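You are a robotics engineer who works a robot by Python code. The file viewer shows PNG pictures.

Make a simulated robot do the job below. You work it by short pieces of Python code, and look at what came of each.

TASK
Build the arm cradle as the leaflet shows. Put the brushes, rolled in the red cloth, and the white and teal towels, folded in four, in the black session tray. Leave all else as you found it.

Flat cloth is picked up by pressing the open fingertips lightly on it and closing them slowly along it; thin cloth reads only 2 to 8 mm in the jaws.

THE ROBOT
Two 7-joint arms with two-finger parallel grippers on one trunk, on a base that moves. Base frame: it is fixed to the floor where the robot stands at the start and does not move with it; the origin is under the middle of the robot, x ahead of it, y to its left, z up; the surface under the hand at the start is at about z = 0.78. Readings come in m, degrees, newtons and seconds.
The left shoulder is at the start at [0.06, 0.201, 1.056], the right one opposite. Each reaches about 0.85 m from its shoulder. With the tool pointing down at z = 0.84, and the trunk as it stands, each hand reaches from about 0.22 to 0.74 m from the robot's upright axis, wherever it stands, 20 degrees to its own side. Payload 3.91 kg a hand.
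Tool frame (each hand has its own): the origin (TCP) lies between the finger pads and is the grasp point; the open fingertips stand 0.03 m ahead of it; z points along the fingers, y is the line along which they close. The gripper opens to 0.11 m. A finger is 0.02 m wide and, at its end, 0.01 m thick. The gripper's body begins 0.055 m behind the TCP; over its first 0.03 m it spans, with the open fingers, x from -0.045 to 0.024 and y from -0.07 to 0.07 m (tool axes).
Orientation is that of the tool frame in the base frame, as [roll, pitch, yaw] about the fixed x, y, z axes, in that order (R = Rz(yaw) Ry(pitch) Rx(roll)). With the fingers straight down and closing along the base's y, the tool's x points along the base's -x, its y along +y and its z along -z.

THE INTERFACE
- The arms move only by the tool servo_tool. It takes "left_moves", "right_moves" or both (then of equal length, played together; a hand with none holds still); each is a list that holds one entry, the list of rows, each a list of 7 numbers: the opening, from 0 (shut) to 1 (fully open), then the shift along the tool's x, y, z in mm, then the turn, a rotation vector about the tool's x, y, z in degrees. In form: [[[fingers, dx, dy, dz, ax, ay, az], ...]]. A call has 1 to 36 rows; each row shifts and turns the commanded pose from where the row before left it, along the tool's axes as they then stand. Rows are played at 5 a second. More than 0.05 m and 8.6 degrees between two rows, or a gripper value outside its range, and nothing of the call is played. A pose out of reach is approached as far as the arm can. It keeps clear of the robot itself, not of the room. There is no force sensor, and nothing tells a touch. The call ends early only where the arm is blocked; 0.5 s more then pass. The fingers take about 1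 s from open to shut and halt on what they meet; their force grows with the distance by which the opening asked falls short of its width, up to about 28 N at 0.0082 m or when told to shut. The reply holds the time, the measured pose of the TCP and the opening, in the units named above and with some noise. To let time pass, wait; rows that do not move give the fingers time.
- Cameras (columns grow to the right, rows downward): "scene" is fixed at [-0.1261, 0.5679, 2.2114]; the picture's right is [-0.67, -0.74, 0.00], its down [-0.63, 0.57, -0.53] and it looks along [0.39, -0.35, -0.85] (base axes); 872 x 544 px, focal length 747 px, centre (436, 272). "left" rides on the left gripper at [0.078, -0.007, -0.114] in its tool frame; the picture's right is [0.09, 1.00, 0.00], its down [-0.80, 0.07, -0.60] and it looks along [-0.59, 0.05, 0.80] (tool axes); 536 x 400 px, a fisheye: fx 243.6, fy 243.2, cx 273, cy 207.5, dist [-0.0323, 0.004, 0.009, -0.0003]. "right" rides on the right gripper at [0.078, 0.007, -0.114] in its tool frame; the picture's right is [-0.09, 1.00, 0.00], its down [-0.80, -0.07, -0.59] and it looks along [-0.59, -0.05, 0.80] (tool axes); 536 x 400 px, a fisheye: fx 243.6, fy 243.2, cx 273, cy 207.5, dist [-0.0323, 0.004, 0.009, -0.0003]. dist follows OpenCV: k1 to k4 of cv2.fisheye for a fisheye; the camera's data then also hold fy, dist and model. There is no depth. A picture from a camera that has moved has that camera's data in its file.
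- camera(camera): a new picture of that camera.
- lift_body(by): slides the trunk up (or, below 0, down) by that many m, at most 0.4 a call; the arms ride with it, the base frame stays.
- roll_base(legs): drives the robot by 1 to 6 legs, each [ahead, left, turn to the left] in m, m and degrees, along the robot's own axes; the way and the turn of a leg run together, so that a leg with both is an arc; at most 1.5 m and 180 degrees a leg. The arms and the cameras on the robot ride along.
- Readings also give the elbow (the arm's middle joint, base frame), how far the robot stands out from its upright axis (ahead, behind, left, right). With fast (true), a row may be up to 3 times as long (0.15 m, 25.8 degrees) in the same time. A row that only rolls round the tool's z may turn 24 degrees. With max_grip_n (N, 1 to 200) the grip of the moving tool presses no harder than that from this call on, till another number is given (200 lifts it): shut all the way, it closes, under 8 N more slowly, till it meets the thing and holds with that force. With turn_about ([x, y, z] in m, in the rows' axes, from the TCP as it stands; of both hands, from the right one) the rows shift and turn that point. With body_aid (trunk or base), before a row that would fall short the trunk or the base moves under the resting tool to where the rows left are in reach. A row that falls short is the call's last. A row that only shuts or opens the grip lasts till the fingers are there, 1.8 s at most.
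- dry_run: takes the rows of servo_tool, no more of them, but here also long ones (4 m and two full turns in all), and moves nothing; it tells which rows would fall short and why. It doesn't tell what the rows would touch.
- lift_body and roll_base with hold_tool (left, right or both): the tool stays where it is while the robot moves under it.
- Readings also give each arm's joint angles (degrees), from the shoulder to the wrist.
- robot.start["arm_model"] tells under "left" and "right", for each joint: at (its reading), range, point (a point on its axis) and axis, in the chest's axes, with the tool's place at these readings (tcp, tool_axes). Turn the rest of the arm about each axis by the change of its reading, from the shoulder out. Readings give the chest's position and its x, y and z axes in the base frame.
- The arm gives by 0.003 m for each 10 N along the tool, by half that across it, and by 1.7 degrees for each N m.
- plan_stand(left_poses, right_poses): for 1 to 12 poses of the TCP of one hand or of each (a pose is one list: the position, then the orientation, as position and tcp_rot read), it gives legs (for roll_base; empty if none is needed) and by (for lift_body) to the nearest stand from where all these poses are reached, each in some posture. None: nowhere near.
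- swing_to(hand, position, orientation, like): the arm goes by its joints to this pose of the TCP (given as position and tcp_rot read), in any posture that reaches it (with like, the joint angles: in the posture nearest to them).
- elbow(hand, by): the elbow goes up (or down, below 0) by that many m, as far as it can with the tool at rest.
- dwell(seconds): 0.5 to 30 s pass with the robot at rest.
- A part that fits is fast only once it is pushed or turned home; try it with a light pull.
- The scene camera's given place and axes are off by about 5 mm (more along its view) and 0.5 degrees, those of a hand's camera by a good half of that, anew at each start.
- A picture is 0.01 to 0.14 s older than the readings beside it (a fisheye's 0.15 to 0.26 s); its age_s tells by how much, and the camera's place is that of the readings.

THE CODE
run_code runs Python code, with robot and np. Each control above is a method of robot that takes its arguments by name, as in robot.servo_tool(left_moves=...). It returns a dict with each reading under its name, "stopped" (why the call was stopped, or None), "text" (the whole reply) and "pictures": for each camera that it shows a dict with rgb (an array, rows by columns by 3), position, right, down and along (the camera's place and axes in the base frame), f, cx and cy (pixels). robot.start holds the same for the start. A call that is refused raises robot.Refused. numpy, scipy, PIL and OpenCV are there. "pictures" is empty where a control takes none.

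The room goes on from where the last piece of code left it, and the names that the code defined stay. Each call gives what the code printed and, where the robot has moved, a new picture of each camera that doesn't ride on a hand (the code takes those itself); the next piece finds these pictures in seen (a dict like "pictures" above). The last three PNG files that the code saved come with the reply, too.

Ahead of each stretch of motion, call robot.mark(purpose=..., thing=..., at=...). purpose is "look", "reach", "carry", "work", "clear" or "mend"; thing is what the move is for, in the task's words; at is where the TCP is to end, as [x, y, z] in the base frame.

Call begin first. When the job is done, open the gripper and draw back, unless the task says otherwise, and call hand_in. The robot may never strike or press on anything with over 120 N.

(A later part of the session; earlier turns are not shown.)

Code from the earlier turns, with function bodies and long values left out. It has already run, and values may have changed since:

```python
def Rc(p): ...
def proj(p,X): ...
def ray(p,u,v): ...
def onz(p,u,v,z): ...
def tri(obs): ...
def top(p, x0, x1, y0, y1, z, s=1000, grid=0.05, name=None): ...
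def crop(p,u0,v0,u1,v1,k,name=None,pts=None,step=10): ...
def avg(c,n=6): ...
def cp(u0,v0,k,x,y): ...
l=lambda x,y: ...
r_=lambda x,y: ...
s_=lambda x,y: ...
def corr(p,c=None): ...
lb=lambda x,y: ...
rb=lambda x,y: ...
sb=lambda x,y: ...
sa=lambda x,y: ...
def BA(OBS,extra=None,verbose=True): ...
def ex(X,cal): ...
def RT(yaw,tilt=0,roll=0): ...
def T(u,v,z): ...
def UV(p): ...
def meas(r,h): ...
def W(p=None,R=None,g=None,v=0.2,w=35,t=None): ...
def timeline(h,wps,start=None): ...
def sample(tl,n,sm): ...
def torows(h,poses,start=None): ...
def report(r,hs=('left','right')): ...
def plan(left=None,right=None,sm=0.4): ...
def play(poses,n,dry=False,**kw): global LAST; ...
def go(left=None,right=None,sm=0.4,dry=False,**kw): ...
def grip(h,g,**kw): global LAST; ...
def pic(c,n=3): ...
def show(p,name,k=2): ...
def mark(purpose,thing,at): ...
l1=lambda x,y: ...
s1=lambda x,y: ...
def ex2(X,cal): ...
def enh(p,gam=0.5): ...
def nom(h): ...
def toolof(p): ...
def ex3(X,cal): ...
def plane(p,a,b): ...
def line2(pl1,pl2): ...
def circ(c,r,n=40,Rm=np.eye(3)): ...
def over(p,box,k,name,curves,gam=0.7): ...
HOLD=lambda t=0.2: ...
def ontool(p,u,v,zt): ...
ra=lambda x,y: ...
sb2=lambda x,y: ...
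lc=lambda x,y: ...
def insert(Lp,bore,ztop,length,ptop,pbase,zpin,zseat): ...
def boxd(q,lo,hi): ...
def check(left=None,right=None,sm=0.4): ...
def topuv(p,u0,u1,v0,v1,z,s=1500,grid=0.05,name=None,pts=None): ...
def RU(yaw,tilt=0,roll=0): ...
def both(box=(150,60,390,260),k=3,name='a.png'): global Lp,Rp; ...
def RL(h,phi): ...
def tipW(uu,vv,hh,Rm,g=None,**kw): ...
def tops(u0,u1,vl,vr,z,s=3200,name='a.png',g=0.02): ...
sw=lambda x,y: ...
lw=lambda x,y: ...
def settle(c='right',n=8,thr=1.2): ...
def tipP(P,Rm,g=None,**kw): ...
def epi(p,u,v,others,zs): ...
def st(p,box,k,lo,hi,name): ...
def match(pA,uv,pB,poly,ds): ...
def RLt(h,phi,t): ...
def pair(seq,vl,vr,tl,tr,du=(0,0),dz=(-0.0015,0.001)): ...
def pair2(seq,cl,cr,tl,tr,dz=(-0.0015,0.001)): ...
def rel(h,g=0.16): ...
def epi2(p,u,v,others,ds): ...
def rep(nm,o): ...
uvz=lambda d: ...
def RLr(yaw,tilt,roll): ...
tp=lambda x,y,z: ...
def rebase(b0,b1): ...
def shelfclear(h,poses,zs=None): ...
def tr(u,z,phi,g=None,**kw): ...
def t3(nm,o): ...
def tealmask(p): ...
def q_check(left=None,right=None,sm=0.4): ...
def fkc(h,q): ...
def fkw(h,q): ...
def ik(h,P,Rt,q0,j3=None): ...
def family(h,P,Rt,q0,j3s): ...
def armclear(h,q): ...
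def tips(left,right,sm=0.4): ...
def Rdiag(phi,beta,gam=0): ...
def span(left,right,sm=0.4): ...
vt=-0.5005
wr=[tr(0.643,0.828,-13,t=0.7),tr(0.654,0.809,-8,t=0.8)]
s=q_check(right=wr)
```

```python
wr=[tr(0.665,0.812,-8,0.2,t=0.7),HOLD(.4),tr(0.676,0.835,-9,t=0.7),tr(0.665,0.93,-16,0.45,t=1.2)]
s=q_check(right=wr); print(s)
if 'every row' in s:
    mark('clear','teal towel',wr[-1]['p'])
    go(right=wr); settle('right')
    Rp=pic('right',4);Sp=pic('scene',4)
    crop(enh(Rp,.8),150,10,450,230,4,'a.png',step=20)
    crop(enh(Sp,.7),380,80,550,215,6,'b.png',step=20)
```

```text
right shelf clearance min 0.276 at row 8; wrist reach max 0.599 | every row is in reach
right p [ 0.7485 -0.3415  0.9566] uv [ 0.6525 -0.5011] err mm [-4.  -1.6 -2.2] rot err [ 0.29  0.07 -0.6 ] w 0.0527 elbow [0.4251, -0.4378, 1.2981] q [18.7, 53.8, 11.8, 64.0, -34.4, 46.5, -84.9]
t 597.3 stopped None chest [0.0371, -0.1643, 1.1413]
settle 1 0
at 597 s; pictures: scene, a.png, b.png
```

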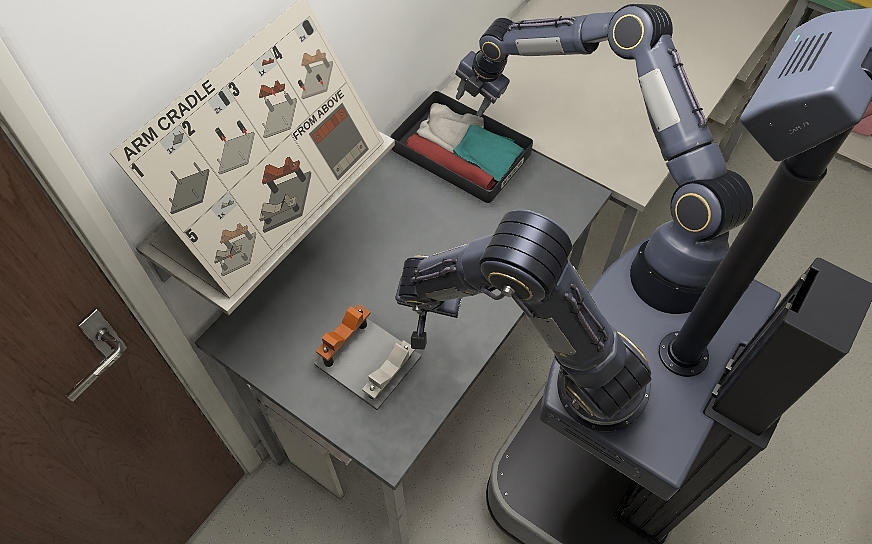

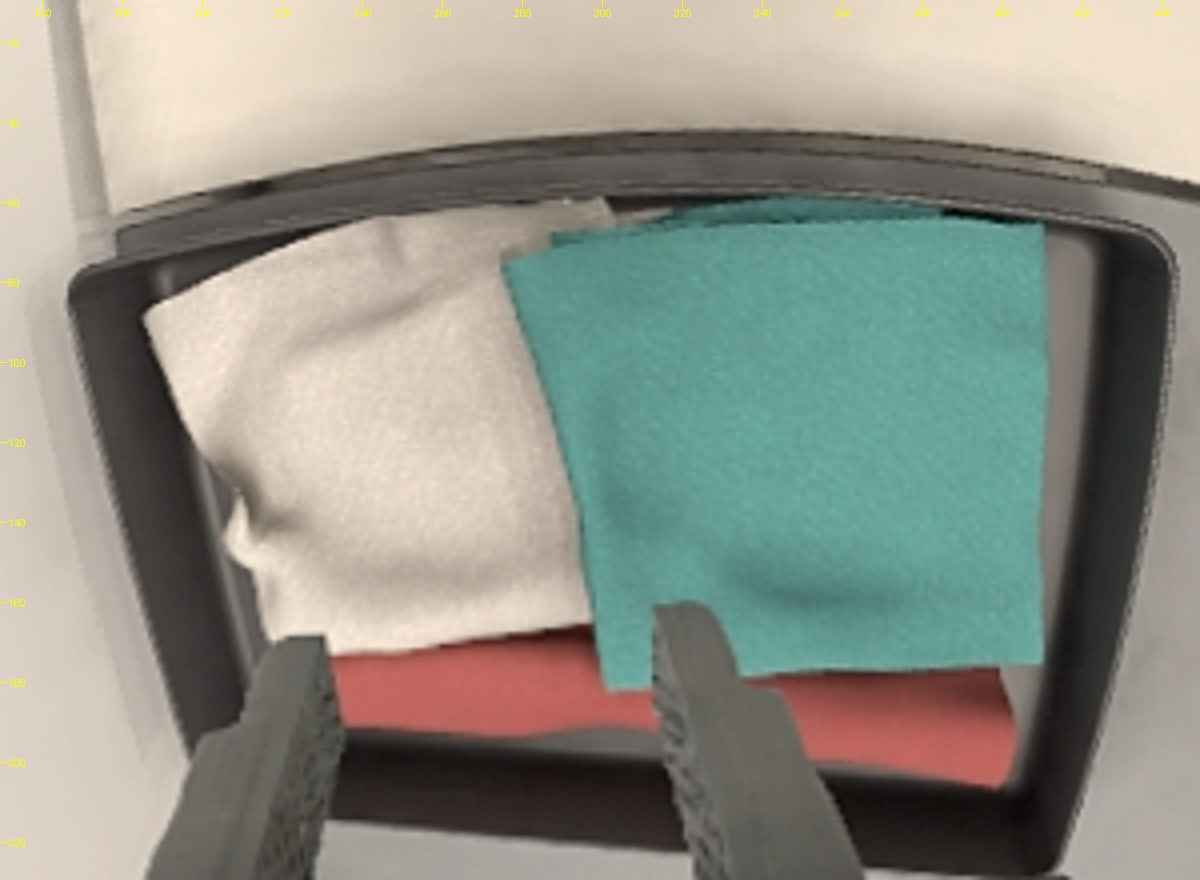

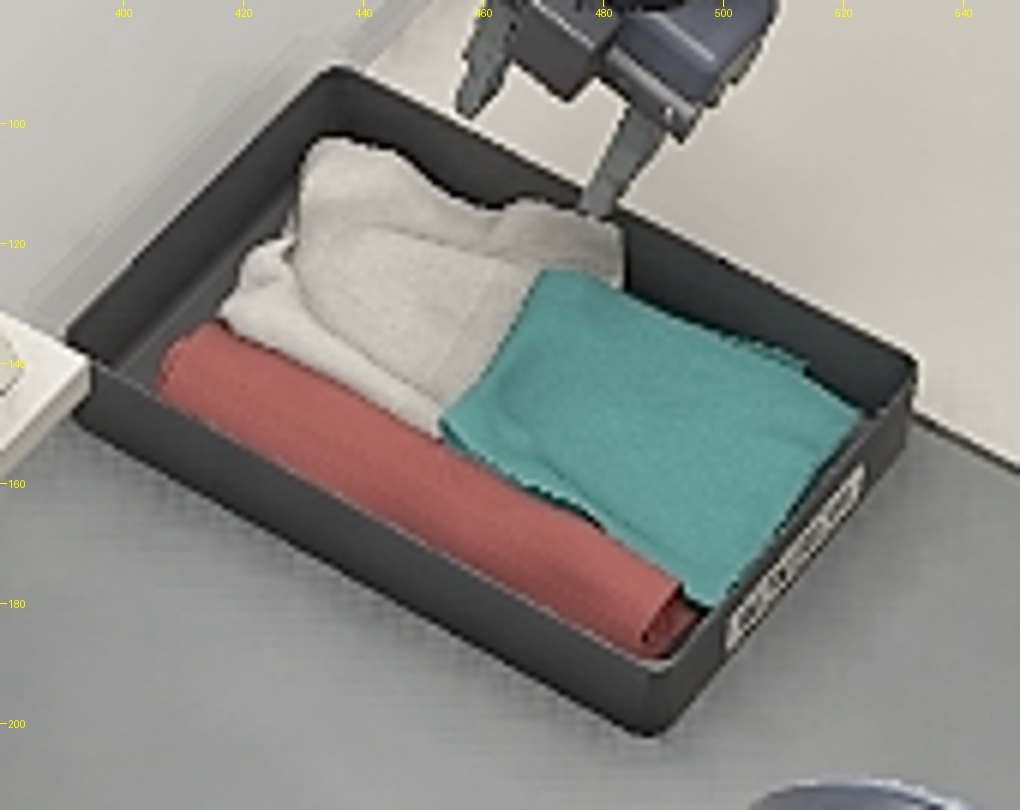

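```python
Sp=pic('scene',6);Lp=pic('left',4)
crop(Sp,105,0,395,300,4,'a.png',step=0)
crop(enh(Sp,.85),300,290,440,420,8,'b.png',step=0)
crop(enh(Lp,.85),0,0,536,400,2,'c.png',step=0)
```

```text
at 597 s; pictures: a.png, b.png, c.png
```

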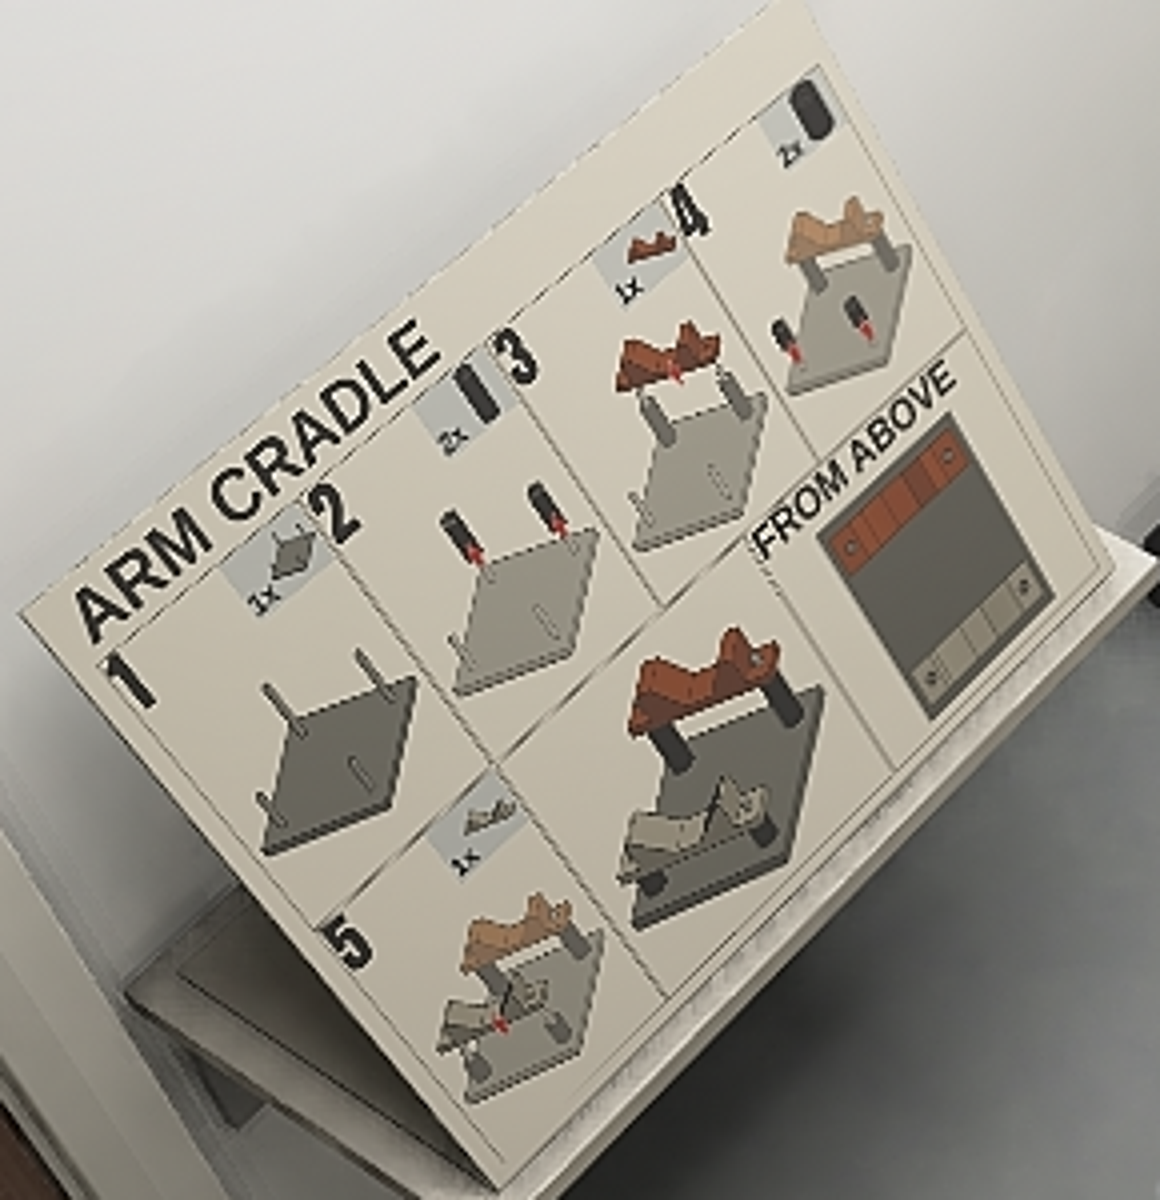

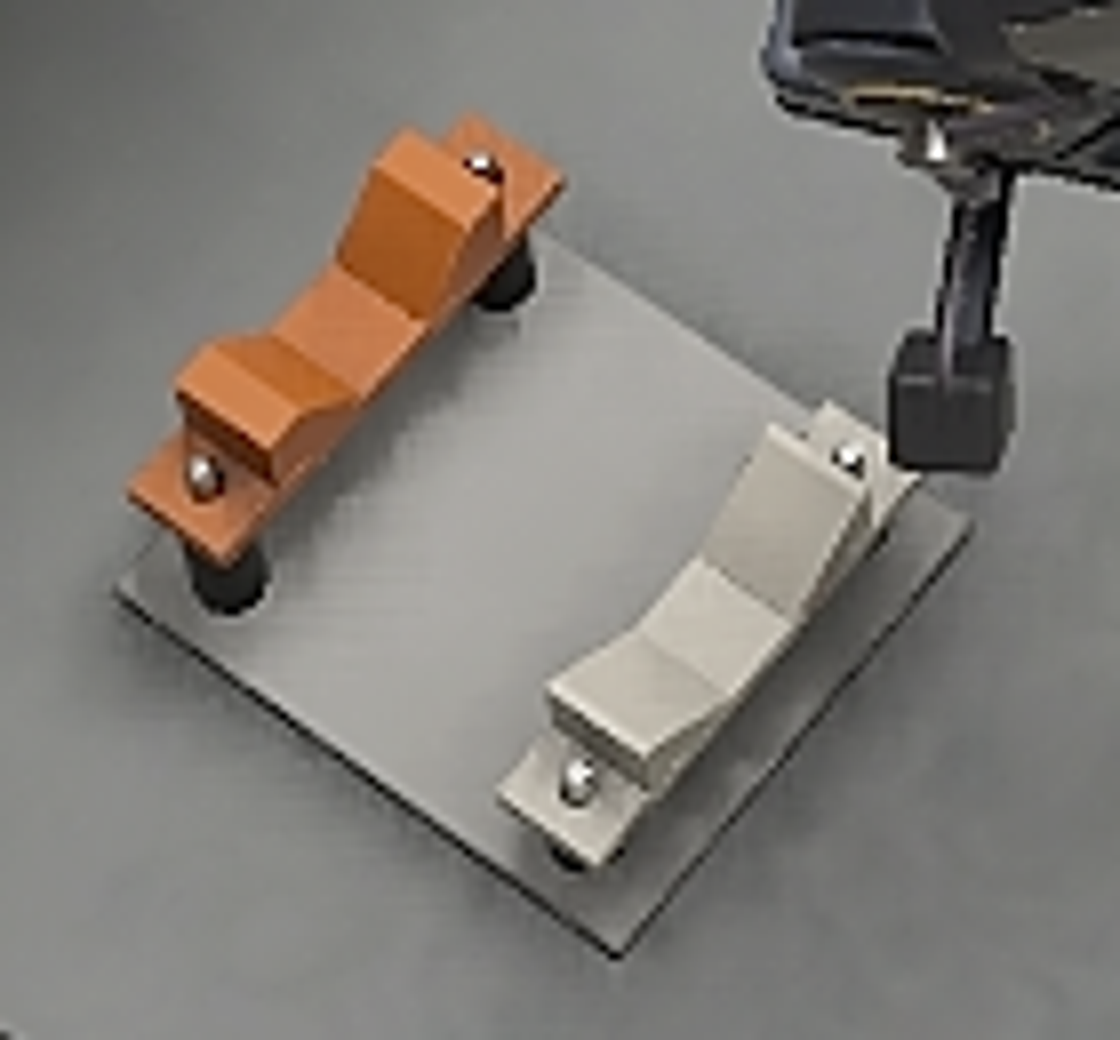

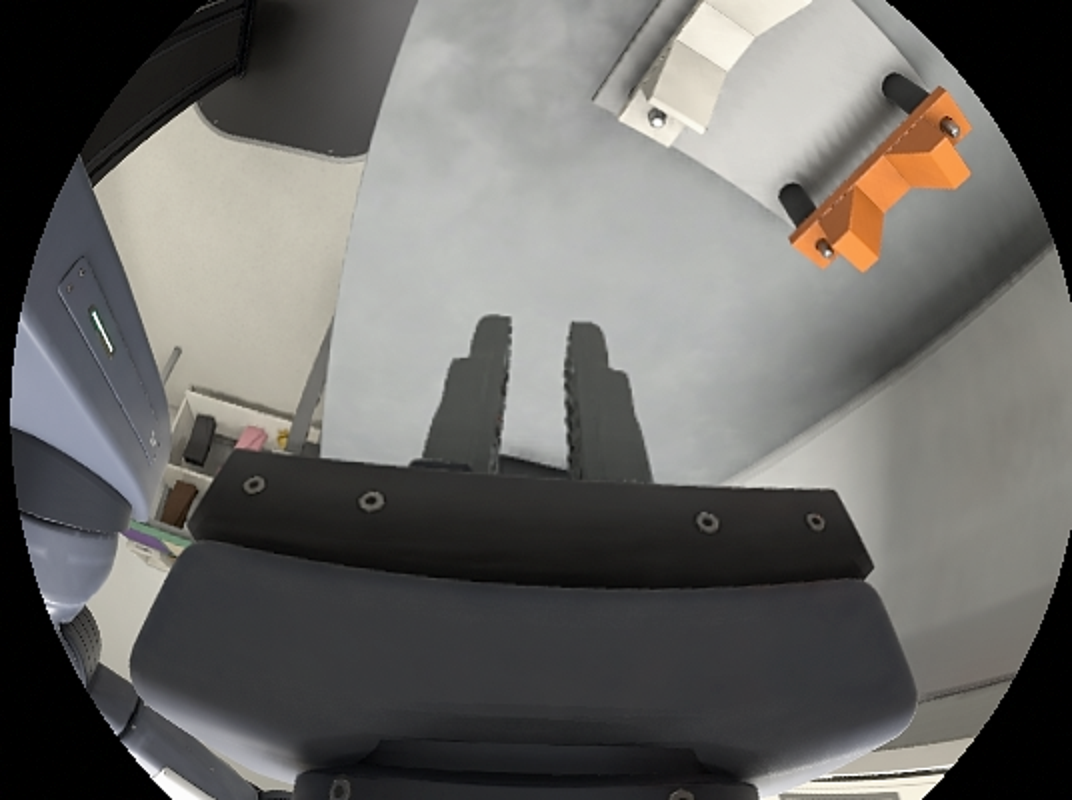

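```python
wr=[W(T(0.45,-0.44,1.03),RLt('right',-20,0),1.0,t=1.8)]
wl=[W(T(0.36,0.01,1.04),RU(-70,20),1.0,t=1.8)]
s=q_check(wl,wr); print(s)
if 'every row' in s:
    mark('clear','teal towel',wr[-1]['p'])
    go(wl,wr)
    Rp=pic('right',4);Sp=pic('scene',4)
    crop(enh(Rp,.8),90,20,340,230,5,'a.png',step=0)
    crop(enh(Sp,.7),380,80,550,215,6,'b.png',step=0)
```

```text
left shelf clearance min 0.143 at row 0; wrist reach max 0.325 | right shelf clearance min 0.247 at row 6; wrist reach max 0.551 | every row is in reach
left p [0.3476 0.0872 1.0421] uv [0.3583 0.0068] err mm [-0.9 -3.5  2.1] rot err [0.03 0.13 0.17] w 0.1097 elbow [0.0966, 0.1429, 1.4631] q [-25.9, 12.8, -29.8, 126.4, 9.6, 36.0, -81.5]
right p [ 0.5346 -0.3278  1.0291] uv [ 0.4472 -0.4397] err mm [-2.8 -0.3 -0.9] rot err [ 0.03  0.31 -0.6 ] w 0.1079 elbow [0.2654, -0.4496, 1.435] q [11.5, 17.4, 5.3, 118.2, -42.0, 27.8, -64.7]
t 600.0 stopped None chest [0.0374, -0.1635, 1.1409]
at 600 s; pictures: scene, a.png, b.png
```

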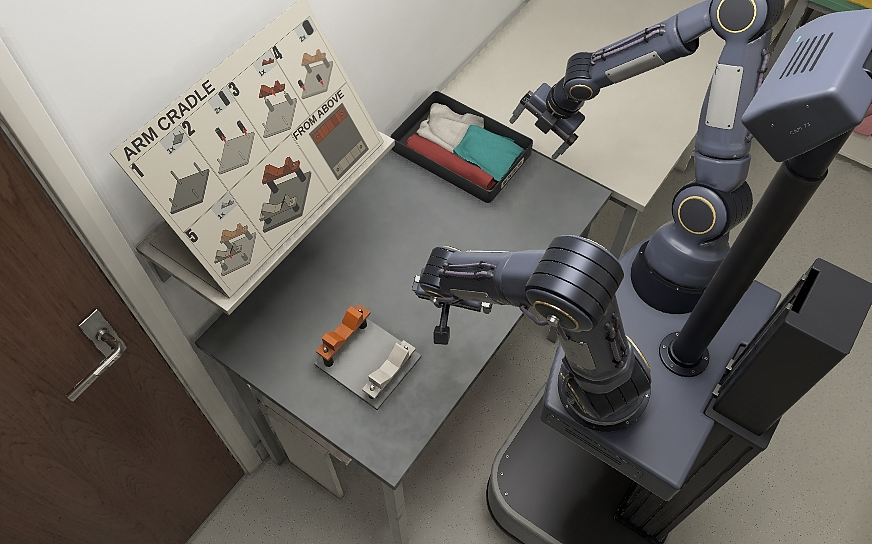

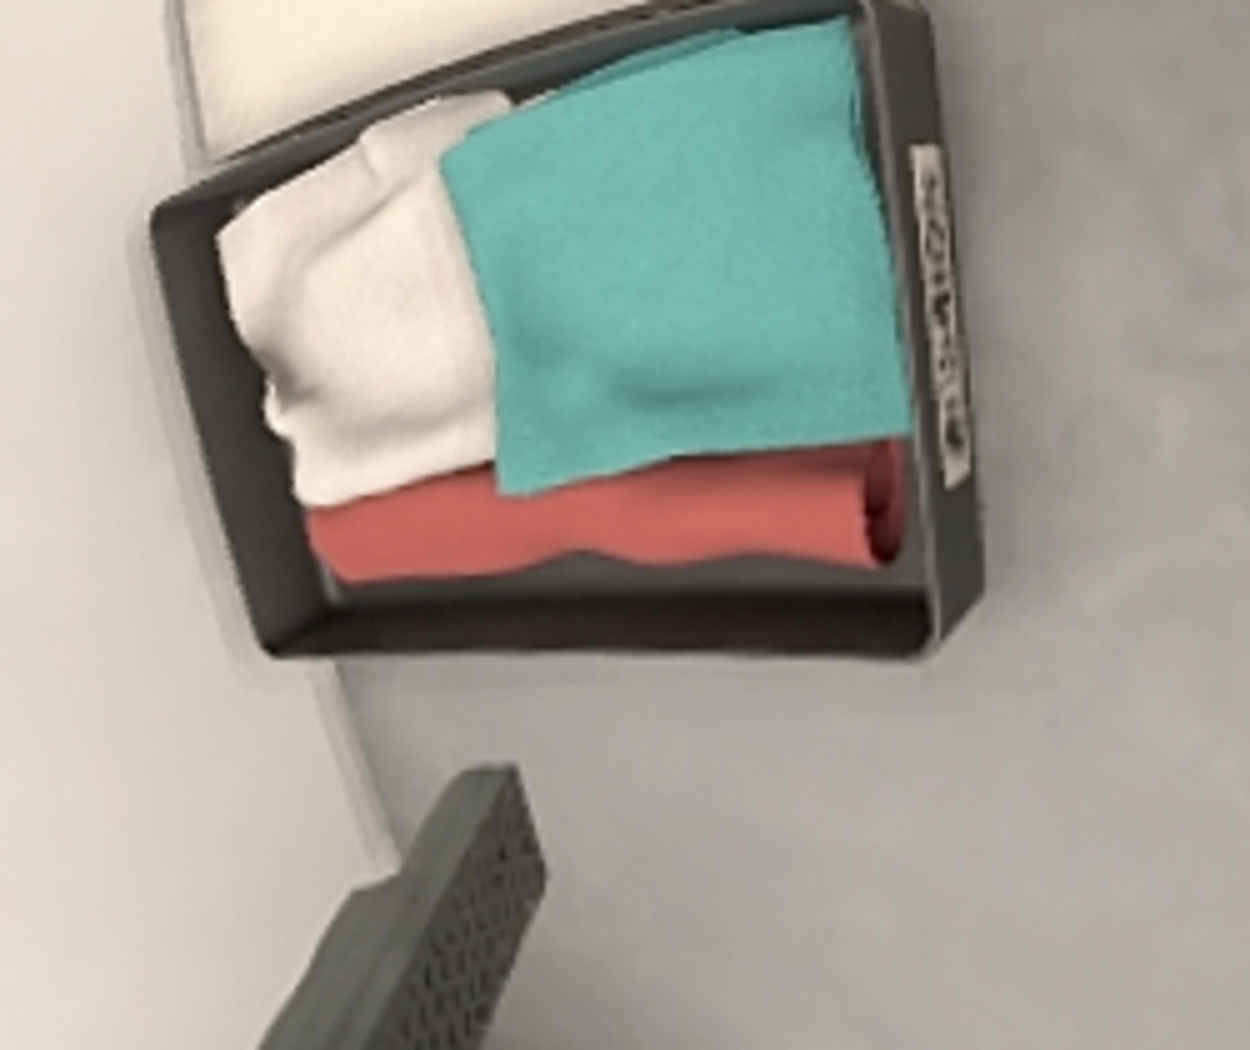

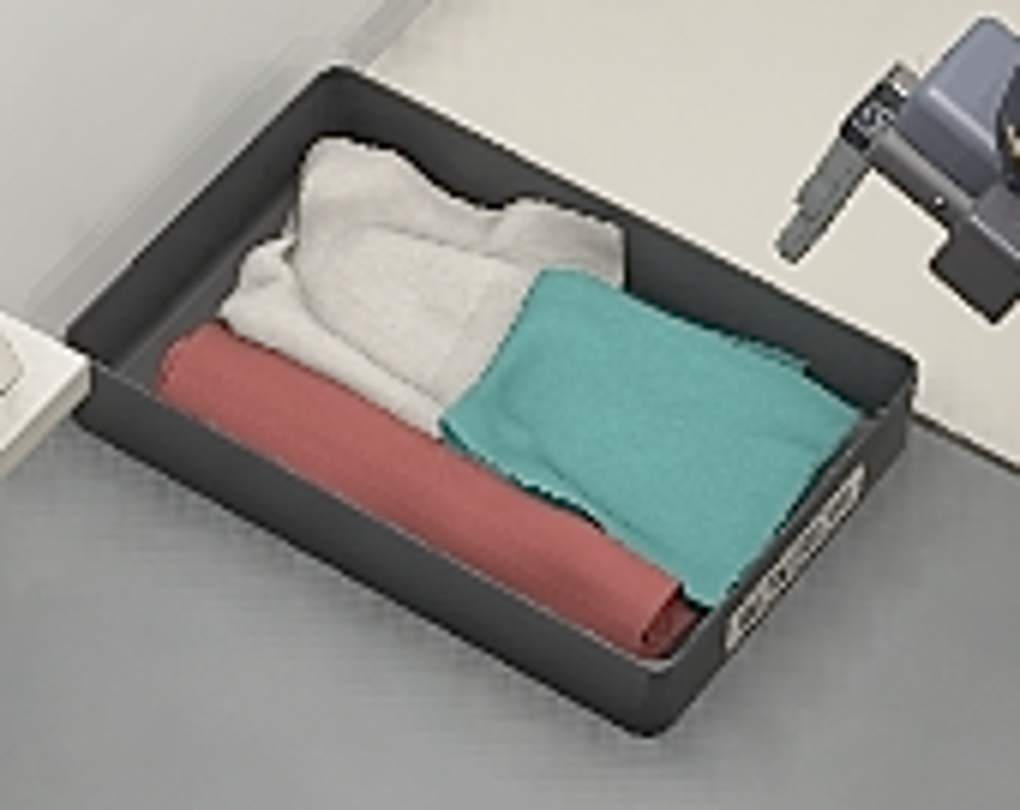

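Request:
hand_in()

```text
Handed in.
```

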